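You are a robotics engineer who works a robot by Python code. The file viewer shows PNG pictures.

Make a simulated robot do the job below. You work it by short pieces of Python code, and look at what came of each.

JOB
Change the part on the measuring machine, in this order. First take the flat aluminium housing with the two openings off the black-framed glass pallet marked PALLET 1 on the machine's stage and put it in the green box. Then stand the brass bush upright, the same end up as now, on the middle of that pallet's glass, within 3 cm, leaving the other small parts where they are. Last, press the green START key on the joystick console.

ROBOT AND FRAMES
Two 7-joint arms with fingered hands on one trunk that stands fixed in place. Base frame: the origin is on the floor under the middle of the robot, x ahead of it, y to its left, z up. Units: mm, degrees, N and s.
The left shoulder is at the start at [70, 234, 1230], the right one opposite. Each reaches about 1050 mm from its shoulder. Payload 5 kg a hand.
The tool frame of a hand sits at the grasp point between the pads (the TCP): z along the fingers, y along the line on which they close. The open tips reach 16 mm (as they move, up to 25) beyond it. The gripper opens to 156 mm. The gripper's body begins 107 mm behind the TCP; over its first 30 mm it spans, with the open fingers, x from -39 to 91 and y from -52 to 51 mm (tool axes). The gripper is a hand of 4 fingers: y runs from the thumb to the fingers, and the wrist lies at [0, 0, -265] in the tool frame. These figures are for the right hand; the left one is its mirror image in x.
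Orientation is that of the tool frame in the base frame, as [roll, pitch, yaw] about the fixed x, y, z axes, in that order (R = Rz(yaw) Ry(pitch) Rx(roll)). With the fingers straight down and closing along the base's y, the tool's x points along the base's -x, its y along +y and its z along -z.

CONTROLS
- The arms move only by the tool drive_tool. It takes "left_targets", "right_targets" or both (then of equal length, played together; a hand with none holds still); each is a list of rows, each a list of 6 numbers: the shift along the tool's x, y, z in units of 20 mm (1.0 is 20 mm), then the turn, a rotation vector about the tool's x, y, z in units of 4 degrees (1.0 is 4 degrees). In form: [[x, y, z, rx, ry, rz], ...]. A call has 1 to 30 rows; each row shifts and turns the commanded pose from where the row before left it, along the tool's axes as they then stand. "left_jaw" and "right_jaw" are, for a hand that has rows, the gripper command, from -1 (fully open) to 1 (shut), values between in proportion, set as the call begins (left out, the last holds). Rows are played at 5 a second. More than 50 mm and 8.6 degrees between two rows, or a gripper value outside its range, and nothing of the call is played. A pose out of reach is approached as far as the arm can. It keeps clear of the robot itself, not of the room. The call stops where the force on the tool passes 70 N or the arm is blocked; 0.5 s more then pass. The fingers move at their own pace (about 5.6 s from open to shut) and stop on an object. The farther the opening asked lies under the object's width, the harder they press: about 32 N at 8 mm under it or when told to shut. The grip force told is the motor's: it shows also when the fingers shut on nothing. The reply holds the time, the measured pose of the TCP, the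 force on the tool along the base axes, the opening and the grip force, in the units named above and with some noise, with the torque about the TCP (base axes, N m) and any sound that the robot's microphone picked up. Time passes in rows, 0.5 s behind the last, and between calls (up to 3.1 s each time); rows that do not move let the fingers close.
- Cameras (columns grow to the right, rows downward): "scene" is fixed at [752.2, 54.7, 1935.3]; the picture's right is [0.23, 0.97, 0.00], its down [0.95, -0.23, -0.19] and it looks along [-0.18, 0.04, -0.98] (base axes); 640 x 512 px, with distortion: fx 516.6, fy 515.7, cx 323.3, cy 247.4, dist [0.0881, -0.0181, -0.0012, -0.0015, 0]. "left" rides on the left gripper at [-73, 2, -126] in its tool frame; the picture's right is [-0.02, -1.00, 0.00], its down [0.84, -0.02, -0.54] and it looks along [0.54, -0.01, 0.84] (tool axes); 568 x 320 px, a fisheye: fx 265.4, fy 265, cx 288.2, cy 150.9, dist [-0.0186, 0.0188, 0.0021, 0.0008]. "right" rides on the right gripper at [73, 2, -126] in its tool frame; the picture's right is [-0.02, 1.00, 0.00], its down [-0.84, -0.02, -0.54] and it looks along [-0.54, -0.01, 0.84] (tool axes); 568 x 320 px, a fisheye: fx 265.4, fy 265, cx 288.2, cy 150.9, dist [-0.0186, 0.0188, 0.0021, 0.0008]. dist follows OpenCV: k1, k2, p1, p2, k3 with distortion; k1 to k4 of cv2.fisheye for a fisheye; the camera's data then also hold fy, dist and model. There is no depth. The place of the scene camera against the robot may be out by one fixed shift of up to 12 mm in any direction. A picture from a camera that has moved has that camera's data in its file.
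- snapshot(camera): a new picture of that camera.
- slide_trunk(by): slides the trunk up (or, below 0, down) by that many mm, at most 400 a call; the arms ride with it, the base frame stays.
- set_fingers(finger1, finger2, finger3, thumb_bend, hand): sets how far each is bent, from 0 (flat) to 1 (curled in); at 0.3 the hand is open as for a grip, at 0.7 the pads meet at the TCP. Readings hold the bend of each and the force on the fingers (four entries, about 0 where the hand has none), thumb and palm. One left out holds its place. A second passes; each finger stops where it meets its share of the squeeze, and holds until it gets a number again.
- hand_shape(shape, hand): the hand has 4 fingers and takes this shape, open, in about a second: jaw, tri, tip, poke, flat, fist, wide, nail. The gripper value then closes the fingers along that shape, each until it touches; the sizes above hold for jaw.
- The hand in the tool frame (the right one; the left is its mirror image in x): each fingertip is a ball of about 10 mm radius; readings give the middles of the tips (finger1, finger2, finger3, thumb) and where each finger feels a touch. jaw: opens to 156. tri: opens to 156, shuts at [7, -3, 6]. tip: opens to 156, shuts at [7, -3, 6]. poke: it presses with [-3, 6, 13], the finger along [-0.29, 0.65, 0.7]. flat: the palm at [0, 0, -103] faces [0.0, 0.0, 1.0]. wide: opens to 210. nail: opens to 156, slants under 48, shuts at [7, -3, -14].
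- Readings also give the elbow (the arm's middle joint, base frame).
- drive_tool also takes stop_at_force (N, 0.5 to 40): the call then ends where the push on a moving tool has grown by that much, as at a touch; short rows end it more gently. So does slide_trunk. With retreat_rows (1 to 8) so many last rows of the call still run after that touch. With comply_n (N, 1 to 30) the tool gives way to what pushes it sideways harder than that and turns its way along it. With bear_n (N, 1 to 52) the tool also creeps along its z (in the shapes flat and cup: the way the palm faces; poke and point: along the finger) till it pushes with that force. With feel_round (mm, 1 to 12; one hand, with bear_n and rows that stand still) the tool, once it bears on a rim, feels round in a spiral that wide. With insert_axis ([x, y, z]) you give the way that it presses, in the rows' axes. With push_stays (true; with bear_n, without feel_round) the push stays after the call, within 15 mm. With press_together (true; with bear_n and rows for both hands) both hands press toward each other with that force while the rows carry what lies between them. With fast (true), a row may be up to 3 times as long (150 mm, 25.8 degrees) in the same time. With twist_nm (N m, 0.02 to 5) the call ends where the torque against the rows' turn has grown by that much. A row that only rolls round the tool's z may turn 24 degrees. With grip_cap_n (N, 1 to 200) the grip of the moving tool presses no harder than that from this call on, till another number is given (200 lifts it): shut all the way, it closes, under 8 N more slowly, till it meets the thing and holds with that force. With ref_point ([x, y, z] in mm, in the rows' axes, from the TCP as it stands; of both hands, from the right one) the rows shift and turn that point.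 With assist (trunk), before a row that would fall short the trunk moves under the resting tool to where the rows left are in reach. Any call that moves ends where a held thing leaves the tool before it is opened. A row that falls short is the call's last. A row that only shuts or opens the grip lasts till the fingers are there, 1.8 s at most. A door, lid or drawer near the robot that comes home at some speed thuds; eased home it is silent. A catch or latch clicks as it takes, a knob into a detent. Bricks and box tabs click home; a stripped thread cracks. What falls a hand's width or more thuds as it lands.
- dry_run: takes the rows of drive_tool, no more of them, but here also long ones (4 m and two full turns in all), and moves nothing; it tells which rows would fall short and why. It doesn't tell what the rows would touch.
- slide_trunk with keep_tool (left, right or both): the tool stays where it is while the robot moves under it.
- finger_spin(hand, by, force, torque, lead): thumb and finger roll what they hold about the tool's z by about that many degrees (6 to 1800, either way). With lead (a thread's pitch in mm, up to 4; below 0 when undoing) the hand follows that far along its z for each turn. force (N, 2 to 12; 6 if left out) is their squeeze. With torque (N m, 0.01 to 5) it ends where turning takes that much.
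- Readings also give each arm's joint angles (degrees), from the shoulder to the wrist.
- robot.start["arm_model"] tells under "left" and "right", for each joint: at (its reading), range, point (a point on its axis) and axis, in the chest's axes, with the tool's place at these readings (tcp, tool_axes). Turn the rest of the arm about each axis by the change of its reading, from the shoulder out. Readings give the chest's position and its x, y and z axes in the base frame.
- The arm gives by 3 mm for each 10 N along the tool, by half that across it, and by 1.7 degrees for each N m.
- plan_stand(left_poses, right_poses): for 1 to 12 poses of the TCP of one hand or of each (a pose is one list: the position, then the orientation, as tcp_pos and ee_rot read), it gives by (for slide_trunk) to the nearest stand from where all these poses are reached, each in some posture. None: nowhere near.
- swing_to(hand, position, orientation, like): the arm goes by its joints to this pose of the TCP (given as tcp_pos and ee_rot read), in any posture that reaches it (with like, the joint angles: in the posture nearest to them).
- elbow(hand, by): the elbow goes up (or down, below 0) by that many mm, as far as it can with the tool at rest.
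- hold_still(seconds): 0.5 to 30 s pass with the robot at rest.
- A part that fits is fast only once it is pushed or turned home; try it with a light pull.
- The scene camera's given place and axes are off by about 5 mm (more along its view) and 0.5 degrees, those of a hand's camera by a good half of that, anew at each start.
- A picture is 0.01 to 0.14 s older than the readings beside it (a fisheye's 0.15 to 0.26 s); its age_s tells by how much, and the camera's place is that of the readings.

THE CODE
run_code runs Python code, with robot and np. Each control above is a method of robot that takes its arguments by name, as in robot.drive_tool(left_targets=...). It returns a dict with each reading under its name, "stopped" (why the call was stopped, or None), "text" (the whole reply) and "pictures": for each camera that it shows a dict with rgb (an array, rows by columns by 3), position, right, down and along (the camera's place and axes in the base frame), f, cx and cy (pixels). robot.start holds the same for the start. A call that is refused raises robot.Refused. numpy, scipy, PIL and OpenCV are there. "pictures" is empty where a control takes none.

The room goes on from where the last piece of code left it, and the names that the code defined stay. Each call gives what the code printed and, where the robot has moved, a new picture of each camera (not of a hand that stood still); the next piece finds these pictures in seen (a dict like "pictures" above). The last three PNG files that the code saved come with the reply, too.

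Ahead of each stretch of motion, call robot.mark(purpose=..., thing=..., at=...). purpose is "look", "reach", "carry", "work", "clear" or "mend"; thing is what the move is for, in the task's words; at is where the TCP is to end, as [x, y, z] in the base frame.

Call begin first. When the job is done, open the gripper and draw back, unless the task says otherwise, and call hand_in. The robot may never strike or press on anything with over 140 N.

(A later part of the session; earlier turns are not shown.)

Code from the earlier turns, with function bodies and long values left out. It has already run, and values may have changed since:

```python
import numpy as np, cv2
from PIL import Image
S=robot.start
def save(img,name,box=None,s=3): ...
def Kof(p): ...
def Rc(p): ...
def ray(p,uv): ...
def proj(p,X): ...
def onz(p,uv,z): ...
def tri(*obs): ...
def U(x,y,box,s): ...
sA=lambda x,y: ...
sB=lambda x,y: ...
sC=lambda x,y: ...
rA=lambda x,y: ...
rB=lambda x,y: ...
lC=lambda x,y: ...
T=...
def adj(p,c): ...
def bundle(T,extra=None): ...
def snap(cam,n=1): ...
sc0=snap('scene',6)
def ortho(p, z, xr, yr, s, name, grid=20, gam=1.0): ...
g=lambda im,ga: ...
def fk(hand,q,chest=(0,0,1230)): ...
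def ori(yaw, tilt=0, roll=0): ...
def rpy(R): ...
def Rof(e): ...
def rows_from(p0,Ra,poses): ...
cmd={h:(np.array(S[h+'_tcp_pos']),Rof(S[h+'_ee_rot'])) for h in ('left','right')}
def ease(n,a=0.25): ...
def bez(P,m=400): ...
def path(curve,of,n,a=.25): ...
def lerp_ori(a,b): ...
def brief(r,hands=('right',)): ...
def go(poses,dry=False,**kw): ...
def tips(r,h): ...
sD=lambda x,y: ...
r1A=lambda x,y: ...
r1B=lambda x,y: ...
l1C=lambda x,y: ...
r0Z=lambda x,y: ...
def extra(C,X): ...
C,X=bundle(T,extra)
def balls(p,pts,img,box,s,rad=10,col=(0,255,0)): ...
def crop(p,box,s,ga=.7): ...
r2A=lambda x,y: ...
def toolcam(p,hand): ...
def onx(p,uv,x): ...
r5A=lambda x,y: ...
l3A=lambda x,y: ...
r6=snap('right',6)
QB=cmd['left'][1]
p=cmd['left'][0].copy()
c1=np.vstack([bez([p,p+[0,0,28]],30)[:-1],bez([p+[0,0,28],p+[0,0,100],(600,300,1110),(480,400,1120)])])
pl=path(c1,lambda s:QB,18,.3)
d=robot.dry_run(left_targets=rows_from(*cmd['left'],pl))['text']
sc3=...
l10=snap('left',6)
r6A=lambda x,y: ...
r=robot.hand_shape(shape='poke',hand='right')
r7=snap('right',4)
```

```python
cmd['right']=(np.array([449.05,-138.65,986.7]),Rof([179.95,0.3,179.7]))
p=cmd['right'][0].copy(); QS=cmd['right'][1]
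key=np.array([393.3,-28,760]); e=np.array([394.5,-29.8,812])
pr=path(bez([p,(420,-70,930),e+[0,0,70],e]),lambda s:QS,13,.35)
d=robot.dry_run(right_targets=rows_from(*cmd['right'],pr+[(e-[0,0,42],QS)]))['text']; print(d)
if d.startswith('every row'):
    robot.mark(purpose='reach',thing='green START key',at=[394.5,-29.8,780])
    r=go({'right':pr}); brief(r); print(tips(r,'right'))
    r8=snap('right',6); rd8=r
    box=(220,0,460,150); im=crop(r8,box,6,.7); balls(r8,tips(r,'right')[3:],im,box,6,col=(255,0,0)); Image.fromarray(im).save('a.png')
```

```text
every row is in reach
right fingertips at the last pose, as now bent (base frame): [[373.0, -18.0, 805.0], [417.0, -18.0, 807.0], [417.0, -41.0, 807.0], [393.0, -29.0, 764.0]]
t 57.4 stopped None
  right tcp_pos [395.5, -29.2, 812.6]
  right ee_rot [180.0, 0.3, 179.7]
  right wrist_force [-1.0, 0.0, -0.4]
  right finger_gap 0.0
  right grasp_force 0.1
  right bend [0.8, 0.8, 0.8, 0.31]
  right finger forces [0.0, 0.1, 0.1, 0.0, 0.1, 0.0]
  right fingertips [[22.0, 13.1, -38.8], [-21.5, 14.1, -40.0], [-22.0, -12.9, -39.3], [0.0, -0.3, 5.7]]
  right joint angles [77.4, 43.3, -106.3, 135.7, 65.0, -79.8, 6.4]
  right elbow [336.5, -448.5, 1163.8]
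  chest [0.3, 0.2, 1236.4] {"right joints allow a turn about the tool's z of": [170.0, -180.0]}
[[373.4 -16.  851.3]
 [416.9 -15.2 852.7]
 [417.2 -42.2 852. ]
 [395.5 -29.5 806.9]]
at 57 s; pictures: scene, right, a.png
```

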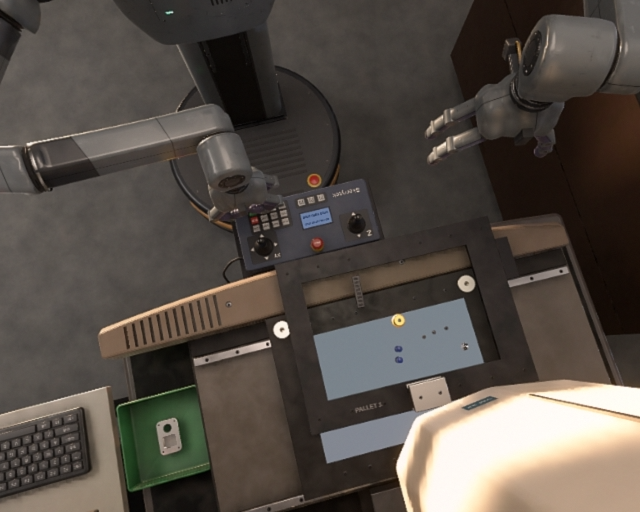

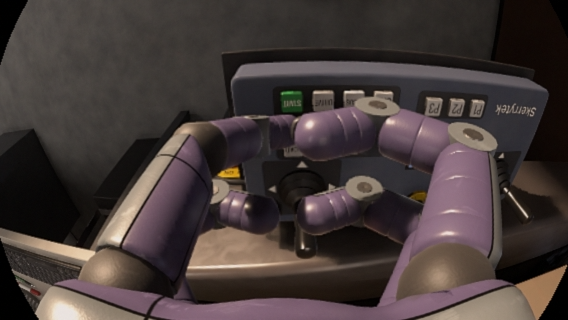

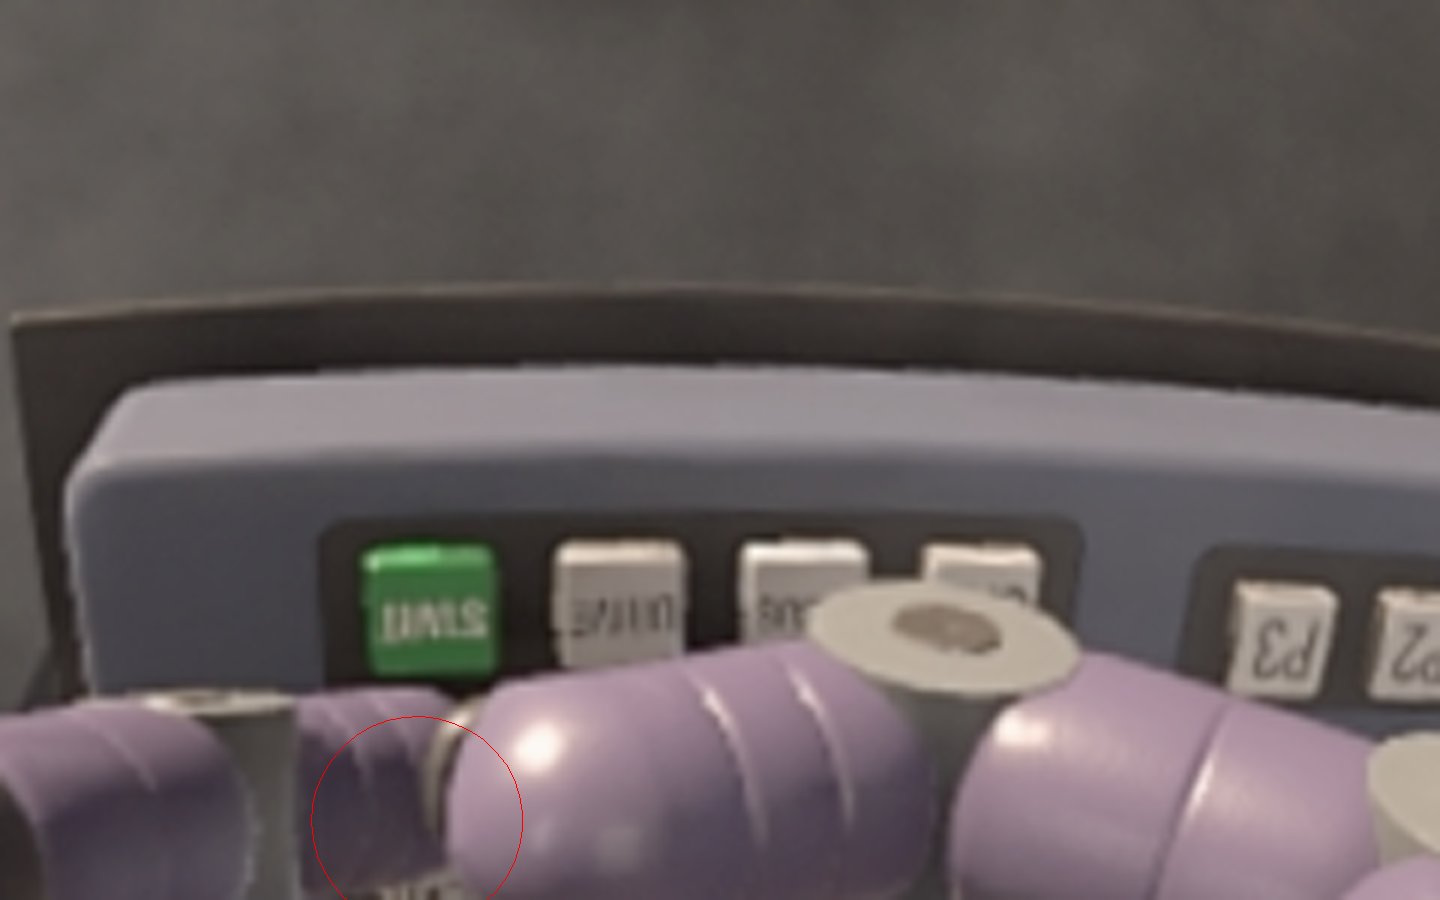

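```python
r8A=lambda x,y:U(x,y,(220,0),6)
for P in (r8,adj(r8,C['right'])):
    print(P['position'])
    for z in (757,760,763): print(z,onz(P,r8A(432,619),z),onz(P,r8A(622,614),z),onz(P,r8A(366,619),z)[1].round(1),onz(P,r8A(497,619),z)[1].round(1),onz(P,r8A(432,564),z)[0].round(1),onz(P,r8A(432,674),z)[0].round(1))
print(tri((r8,r8A(432,619)),r6A(365,97)))
```

```text
[319.8 -27.8 937.1]
757 [395.9 -27.4 757. ] [395.7  -4.1 757. ] -35.5 -19.5 388.6 403.4
760 [394.6 -27.5 760. ] [394.5  -4.5 760. ] -35.4 -19.6 387.5 402.0
763 [393.4 -27.5 763. ] [393.2  -4.9 763. ] -35.2 -19.8 386.4 400.6
[317.5 -29.2 939.5]
757 [396.3 -28.5 757. ] [396.3  -4.8 757. ] -36.7 -20.4 388.9 403.9
760 [395.  -28.5 760. ] [395.   -5.2 760. ] -36.6 -20.6 387.8 402.5
763 [393.7 -28.5 763. ] [393.7  -5.6 763. ] -36.5 -20.7 386.6 401.1
(array([393.6, -28. , 761.1]), [0.7, 0.7])
at 57 s; pictures: none, as the robot has not moved
```

```python
robot.mark(purpose='work',thing='green START key',at=[394,-29,776])
p=cmd['right'][0].copy()
r=go({'right':path(bez([p,p+[-1.3,0,-26]]),lambda s:QS,4,.4)}); print(r['right_tcp_pos'],r['right_wrist_force'],r['stopped'])
p=cmd['right'][0].copy()
dn=[2,4,5.5,7,8.3,9.6,10.9,12.2,13.5,14.8,16,17]
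ps=[(p-[0,0,d],QS) for d in dn]+[(p-[0,0,dn[-1]-u],QS) for u in (4,14,28,40)]
r=go({'right':ps},stop_at_force=7,retreat_rows=4); print(r['text'])
```

```text
[393.3, -29.3, 788.3] [0.3, -0.4, 0.1] None
time_s: 61.5
left_tcp_pos: [478.3, 402.1, 1122.4]
left_ee_rot: [179.9, 2.5, -9.9]
left_wrist_force: [-0.1, 1.5, -0.4]
left_torque: [0.01, 0.01, 0.01]
left_finger_gap: 155.6
left_grasp_force: 0.1
left_shape: jaw
left_bend: [0.3, 0.3, 0.3, 0.3]
left_finger forces: [0.0, 0.1, 0.1, 0.0, 0.0, 0.0]
left_fingertips: [[-21.8, 86.4, 5.6], [22.1, 88.7, 5.8], [21.3, -88.6, 6.6], [-22.6, -88.7, 6.5]]
left_joint angles: [-21.4, 97.7, 36.8, 105.8, -78.0, 105.0, 101.0]
left_elbow: [119.3, 579.3, 1287.8]
right_tcp_pos: [392.9, -31.8, 821.4]
right_ee_rot: [179.9, 0.3, 179.7]
right_wrist_force: [0.2, -0.2, -0.4]
right_torque: [-0.04, 0.01, 0.0]
right_finger_gap: 0.0
right_grasp_force: 0.0
right_shape: poke
right_bend: [0.8, 0.8, 0.8, 0.3]
right_finger forces: [0.0, 0.0, 0.0, 0.1, 0.1, 0.0]
right_fingertips: [[22.0, 13.1, -38.8], [-21.5, 14.1, -40.0], [-22.0, -12.9, -39.3], [0.4, 0.1, 7.6]]
right_joint angles: [77.1, 43.9, -105.0, 136.6, 65.5, -80.8, 6.3]
right_elbow: [335.4, -455.9, 1165.7]
right joints allow a turn about the tool's z of: [170.0, -180.0]
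a touch in row 6; it went on from row 13
trunk travel left (down, up): [-622.0, 318.0]
chest position: [0.2, 0.2, 1236.3]
chest axes: [[1.0, 0.0, -0.0001], [0.0, 1.0, -0.0001], [0.0001, 0.0001, 1.0]]
heard: click
at 62 s; pictures: scene, right
```

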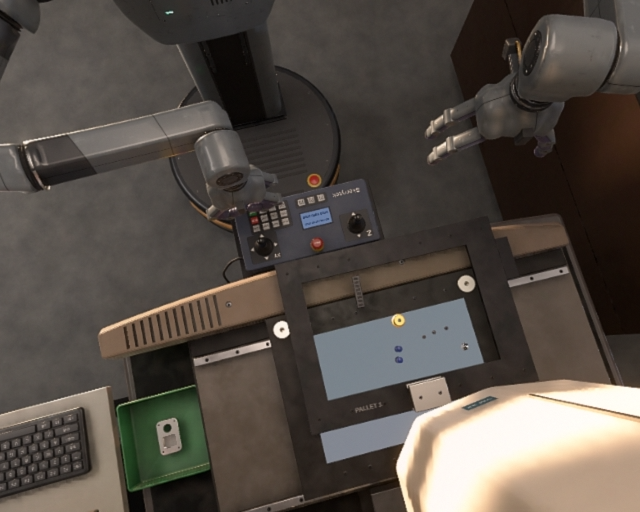

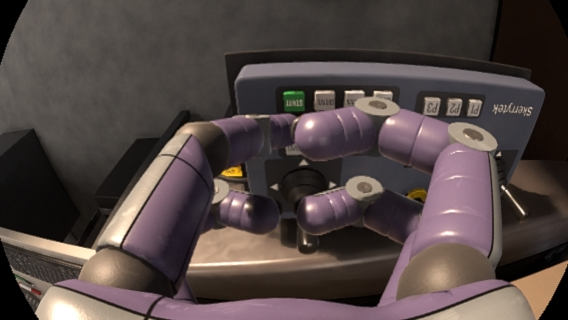

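```python
cmd['right']=(np.array(r['right_tcp_pos']),Rof(r['right_ee_rot']))
l11=snap('left',8); sc4=snap('scene',8)
Image.fromarray(np.vstack([np.hstack([crop(q,(295,200,339,236),14,1)[::-1,::-1] for q in (sc3,sc4)]),np.hstack([crop(q,(125,42,169,78),14,1)[::-1,::-1] for q in (l10,l11)])])).save('a.png')
Image.fromarray(np.hstack([crop(q,(0,230,80,320),8,.8)[::-1,::-1] for q in (l10,l11)])).save('b.png')
```

```text
at 62 s; pictures: a.png, b.png
```

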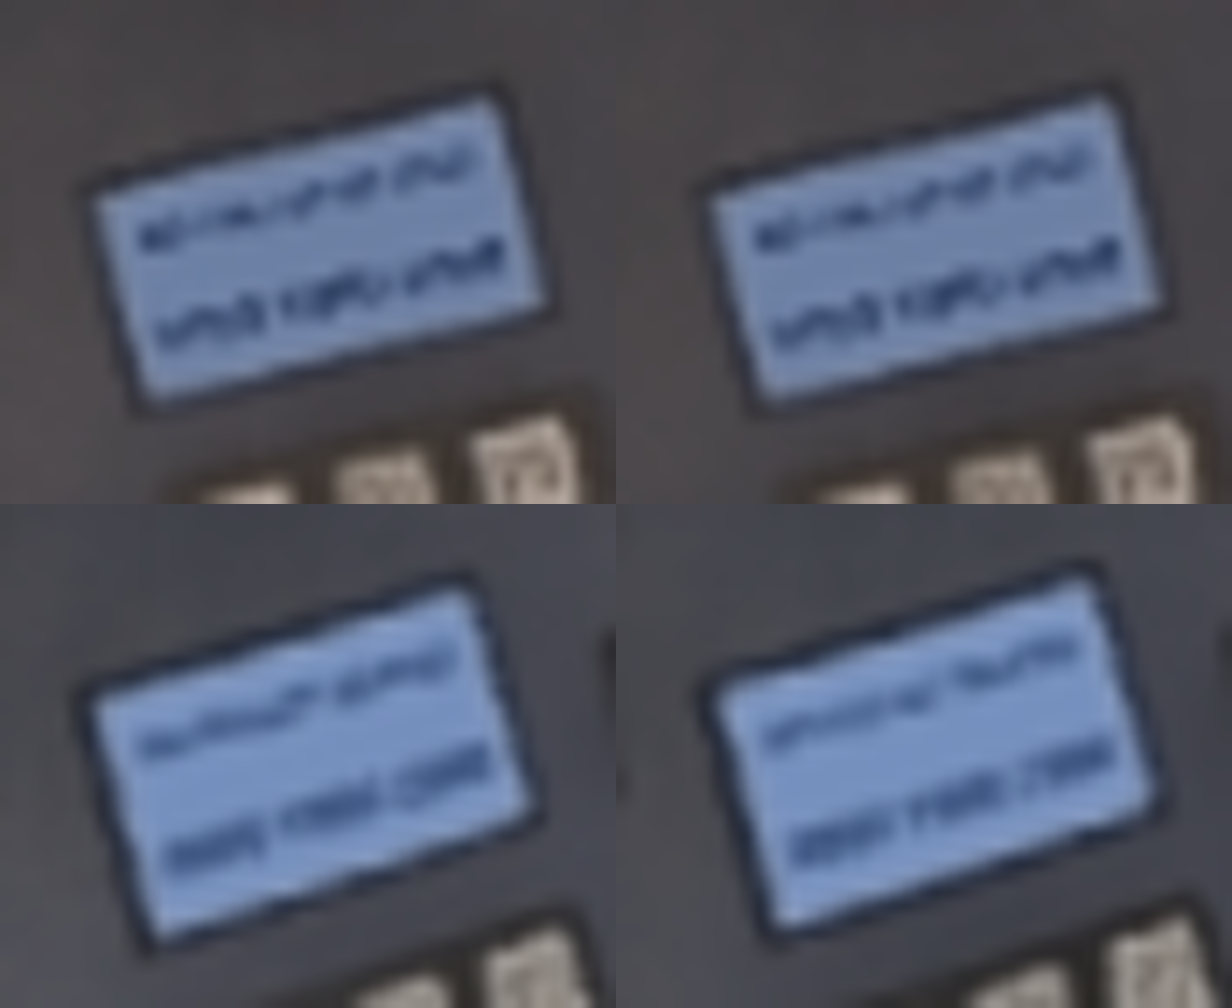

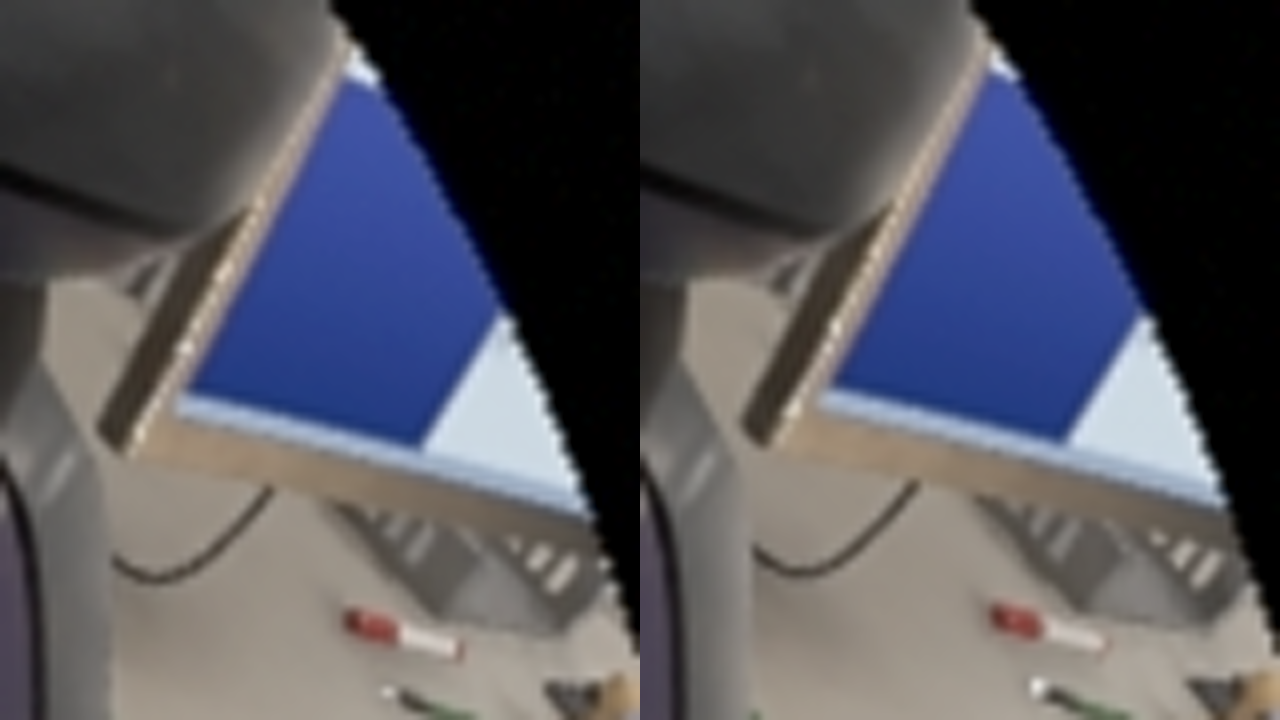

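```python
p=cmd['right'][0].copy(); QS=cmd['right'][1]
pr=path(bez([p,p+[5,0,80],(460,-90,1000),(470,-170,1160)]),lambda s:QS,15,.3)
d=robot.dry_run(right_targets=rows_from(*cmd['right'],pr))['text']; print(d)
if d.startswith('every row'):
    robot.mark(purpose='clear',thing='green START key',at=[470,-170,1160])
    r=go({'right':pr}); brief(r)
    r=robot.hand_shape(shape='jaw',hand='right'); brief(r)
    r9=snap('right',8); sc5=snap('scene',8)
    save(g(r9['rgb'],.7)[::-1,::-1].copy(),'a.png',None,2.6)
    df=np.abs(sc5['rgb'].astype(int)-sc0['rgb'].astype(int)).clip(0,63).astype(np.uint8)*4
    save(df,'b.png',None,2)
```

```text
every row is in reach
right fingertips at the last pose, as now bent (base frame): [[448.0, -155.0, 1198.0], [492.0, -154.0, 1200.0], [492.0, -181.0, 1198.0], [470.0, -168.0, 1152.0]]
t 64.8 stopped None
  right tcp_pos [472.7, -167.7, 1159.3]
  right ee_rot [179.9, 0.3, 179.7]
  right wrist_force [-0.2, 0.3, 0.0]
  right finger_gap 0.0
  right grasp_force 0.1
  right bend [0.8, 0.8, 0.8, 0.3]
  right finger forces [0.0, 0.1, 0.0, 0.0, 0.0, 0.0]
  right fingertips [[22.0, 13.1, -38.8], [-21.5, 14.1, -40.0], [-22.0, -12.9, -39.3], [0.4, 0.1, 7.6]]
  right joint angles [102.9, 60.8, -73.2, 129.8, 113.2, -106.7, -16.2]
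  right elbow [263.0, -525.1, 1288.7]
  chest [0.4, 0.2, 1235.8] {"right joints allow a turn about the tool's z of": [190.0, -150.0]}
t 65.7 stopped None
  right tcp_pos [472.6, -167.5, 1159.8]
  right ee_rot [180.0, 0.3, 179.7]
  right wrist_force [0.0, 0.0, 0.1]
  right finger_gap 151.9
  right grasp_force 0.1
  right bend [0.33, 0.32, 0.32, 0.31]
  right finger forces [0.0, 0.0, 0.0, 0.1, 0.0, 0.0]
  right fingertips [[21.3, 82.1, 7.4], [-22.5, 83.0, 7.8], [-22.0, -82.7, 6.8], [21.0, -86.6, 7.2]]
  right joint angles [102.9, 60.6, -73.2, 129.7, 113.3, -106.8, -16.2]
  right elbow [263.2, -524.5, 1287.5]
  chest [0.3, 0.1, 1235.8] {}
at 66 s; pictures: scene, right, a.png, b.png
```

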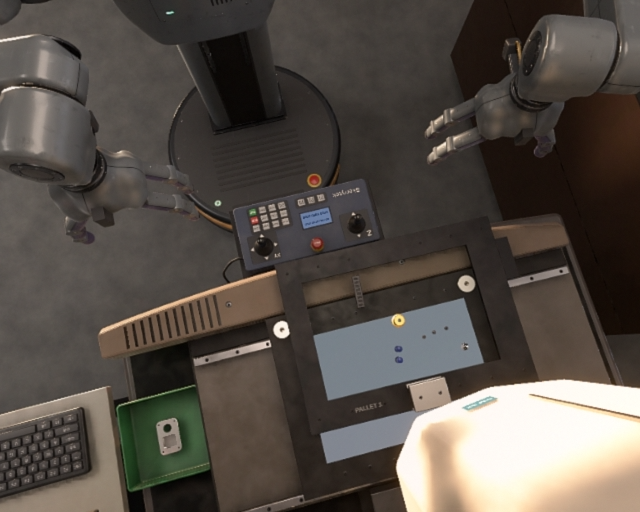

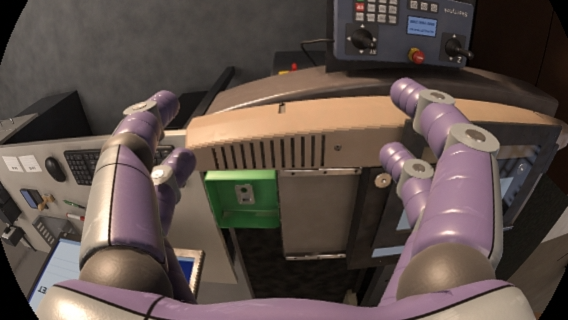

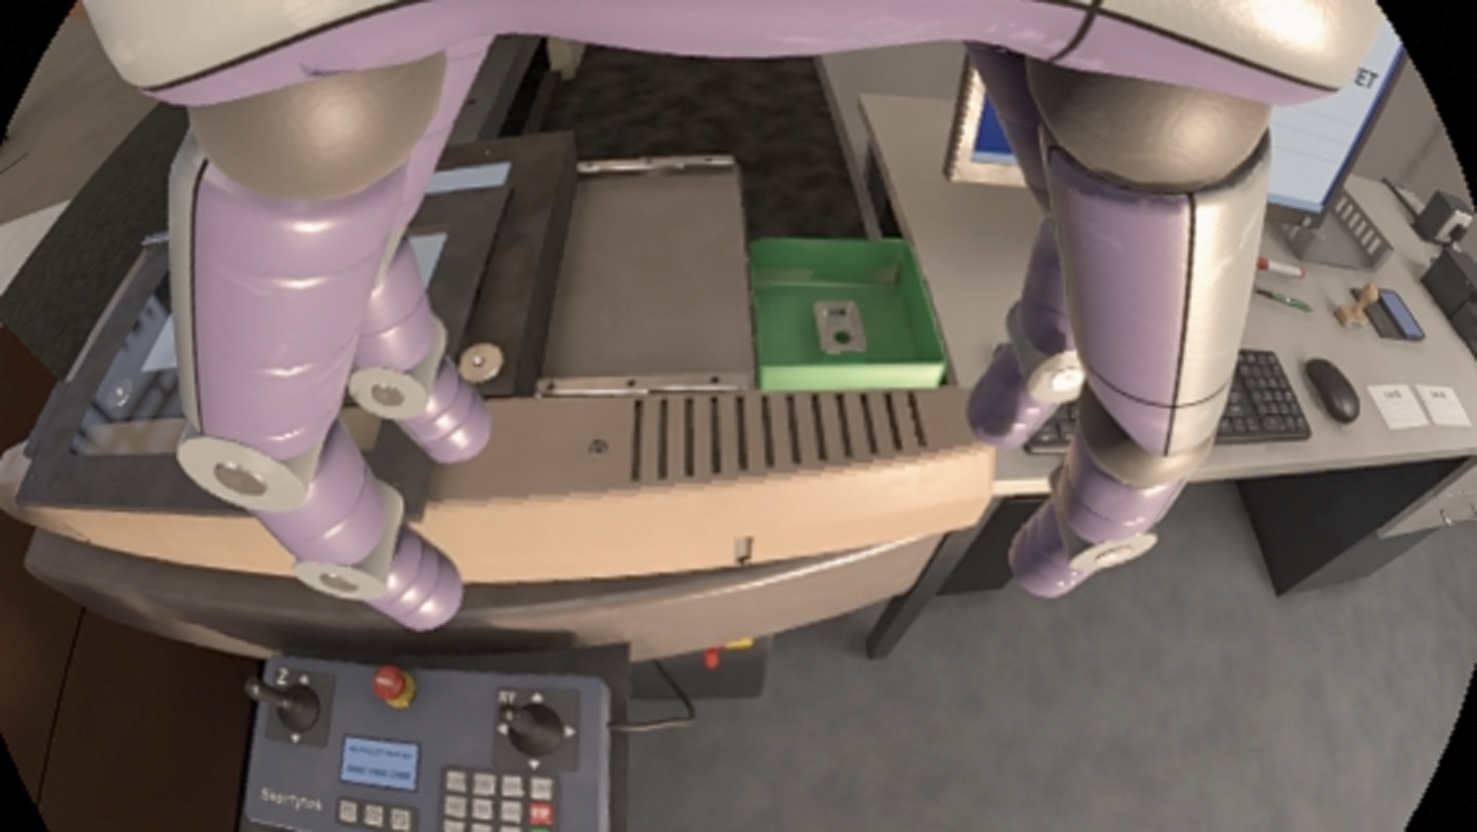

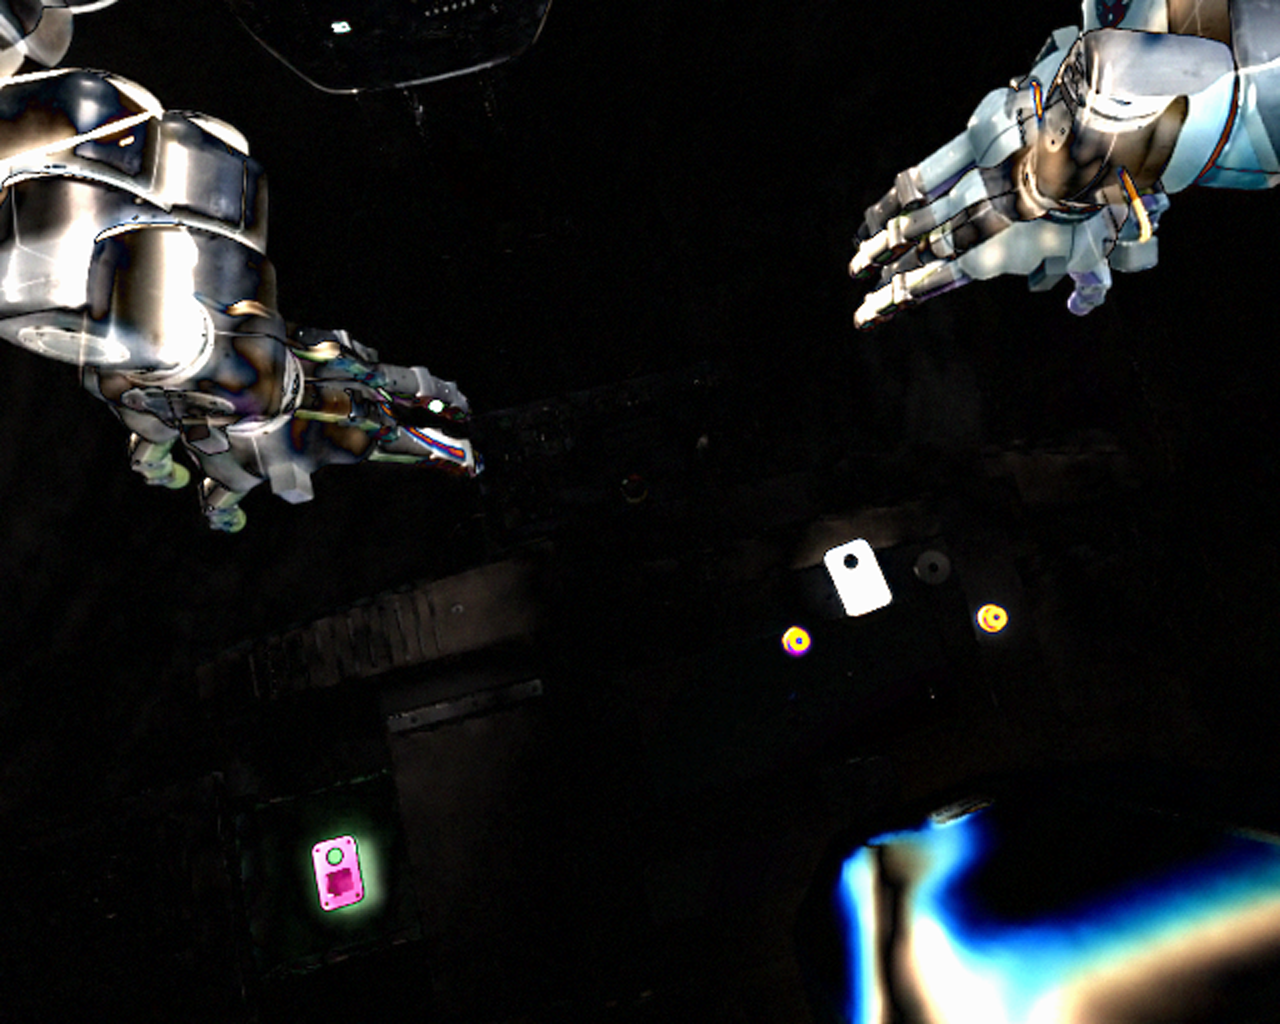

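```python
r=robot.hold_still(seconds=3); print({k:v for k,v in r.items() if k not in S})
r10=snap('right',8)
ims=[]
for q in (r6,r7,r10):
    xs=np.arange(470,410,-.12); ys=np.arange(155,70,-.12); XX,YY=np.meshgrid(xs,ys,indexing='ij')
    uv=proj(q,np.stack([XX.ravel(),YY.ravel(),np.full(XX.size,759)],1)).reshape(*XX.shape,2).astype(np.float32)
    ims.append(cv2.remap(q['rgb'],uv[...,0],uv[...,1],cv2.INTER_LANCZOS4))
Image.fromarray(np.vstack(ims)).resize((354,750)).save('a.png')
```

```text
{'left_mean force': [-0.15, 0.14, -0.17], 'right_mean force': [0.04, 0.0, -0.09]}
at 69 s; pictures: scene, right, a.png
```

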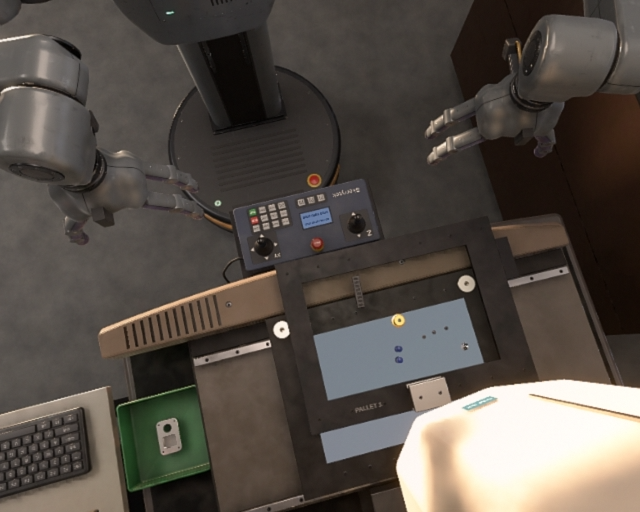

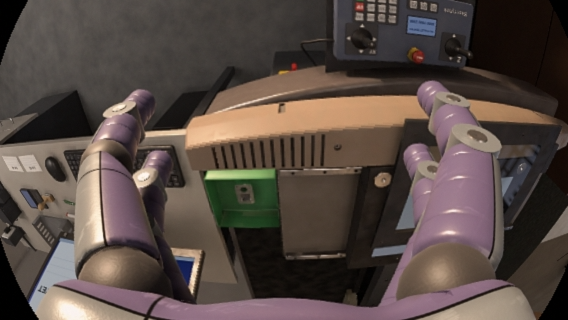

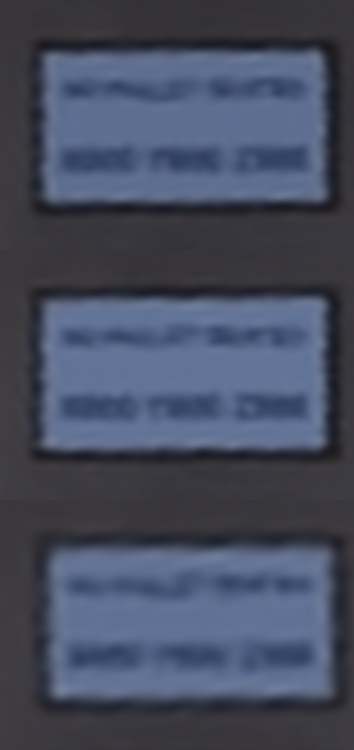

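Request:
hand_in()

```text
Handed in.
```

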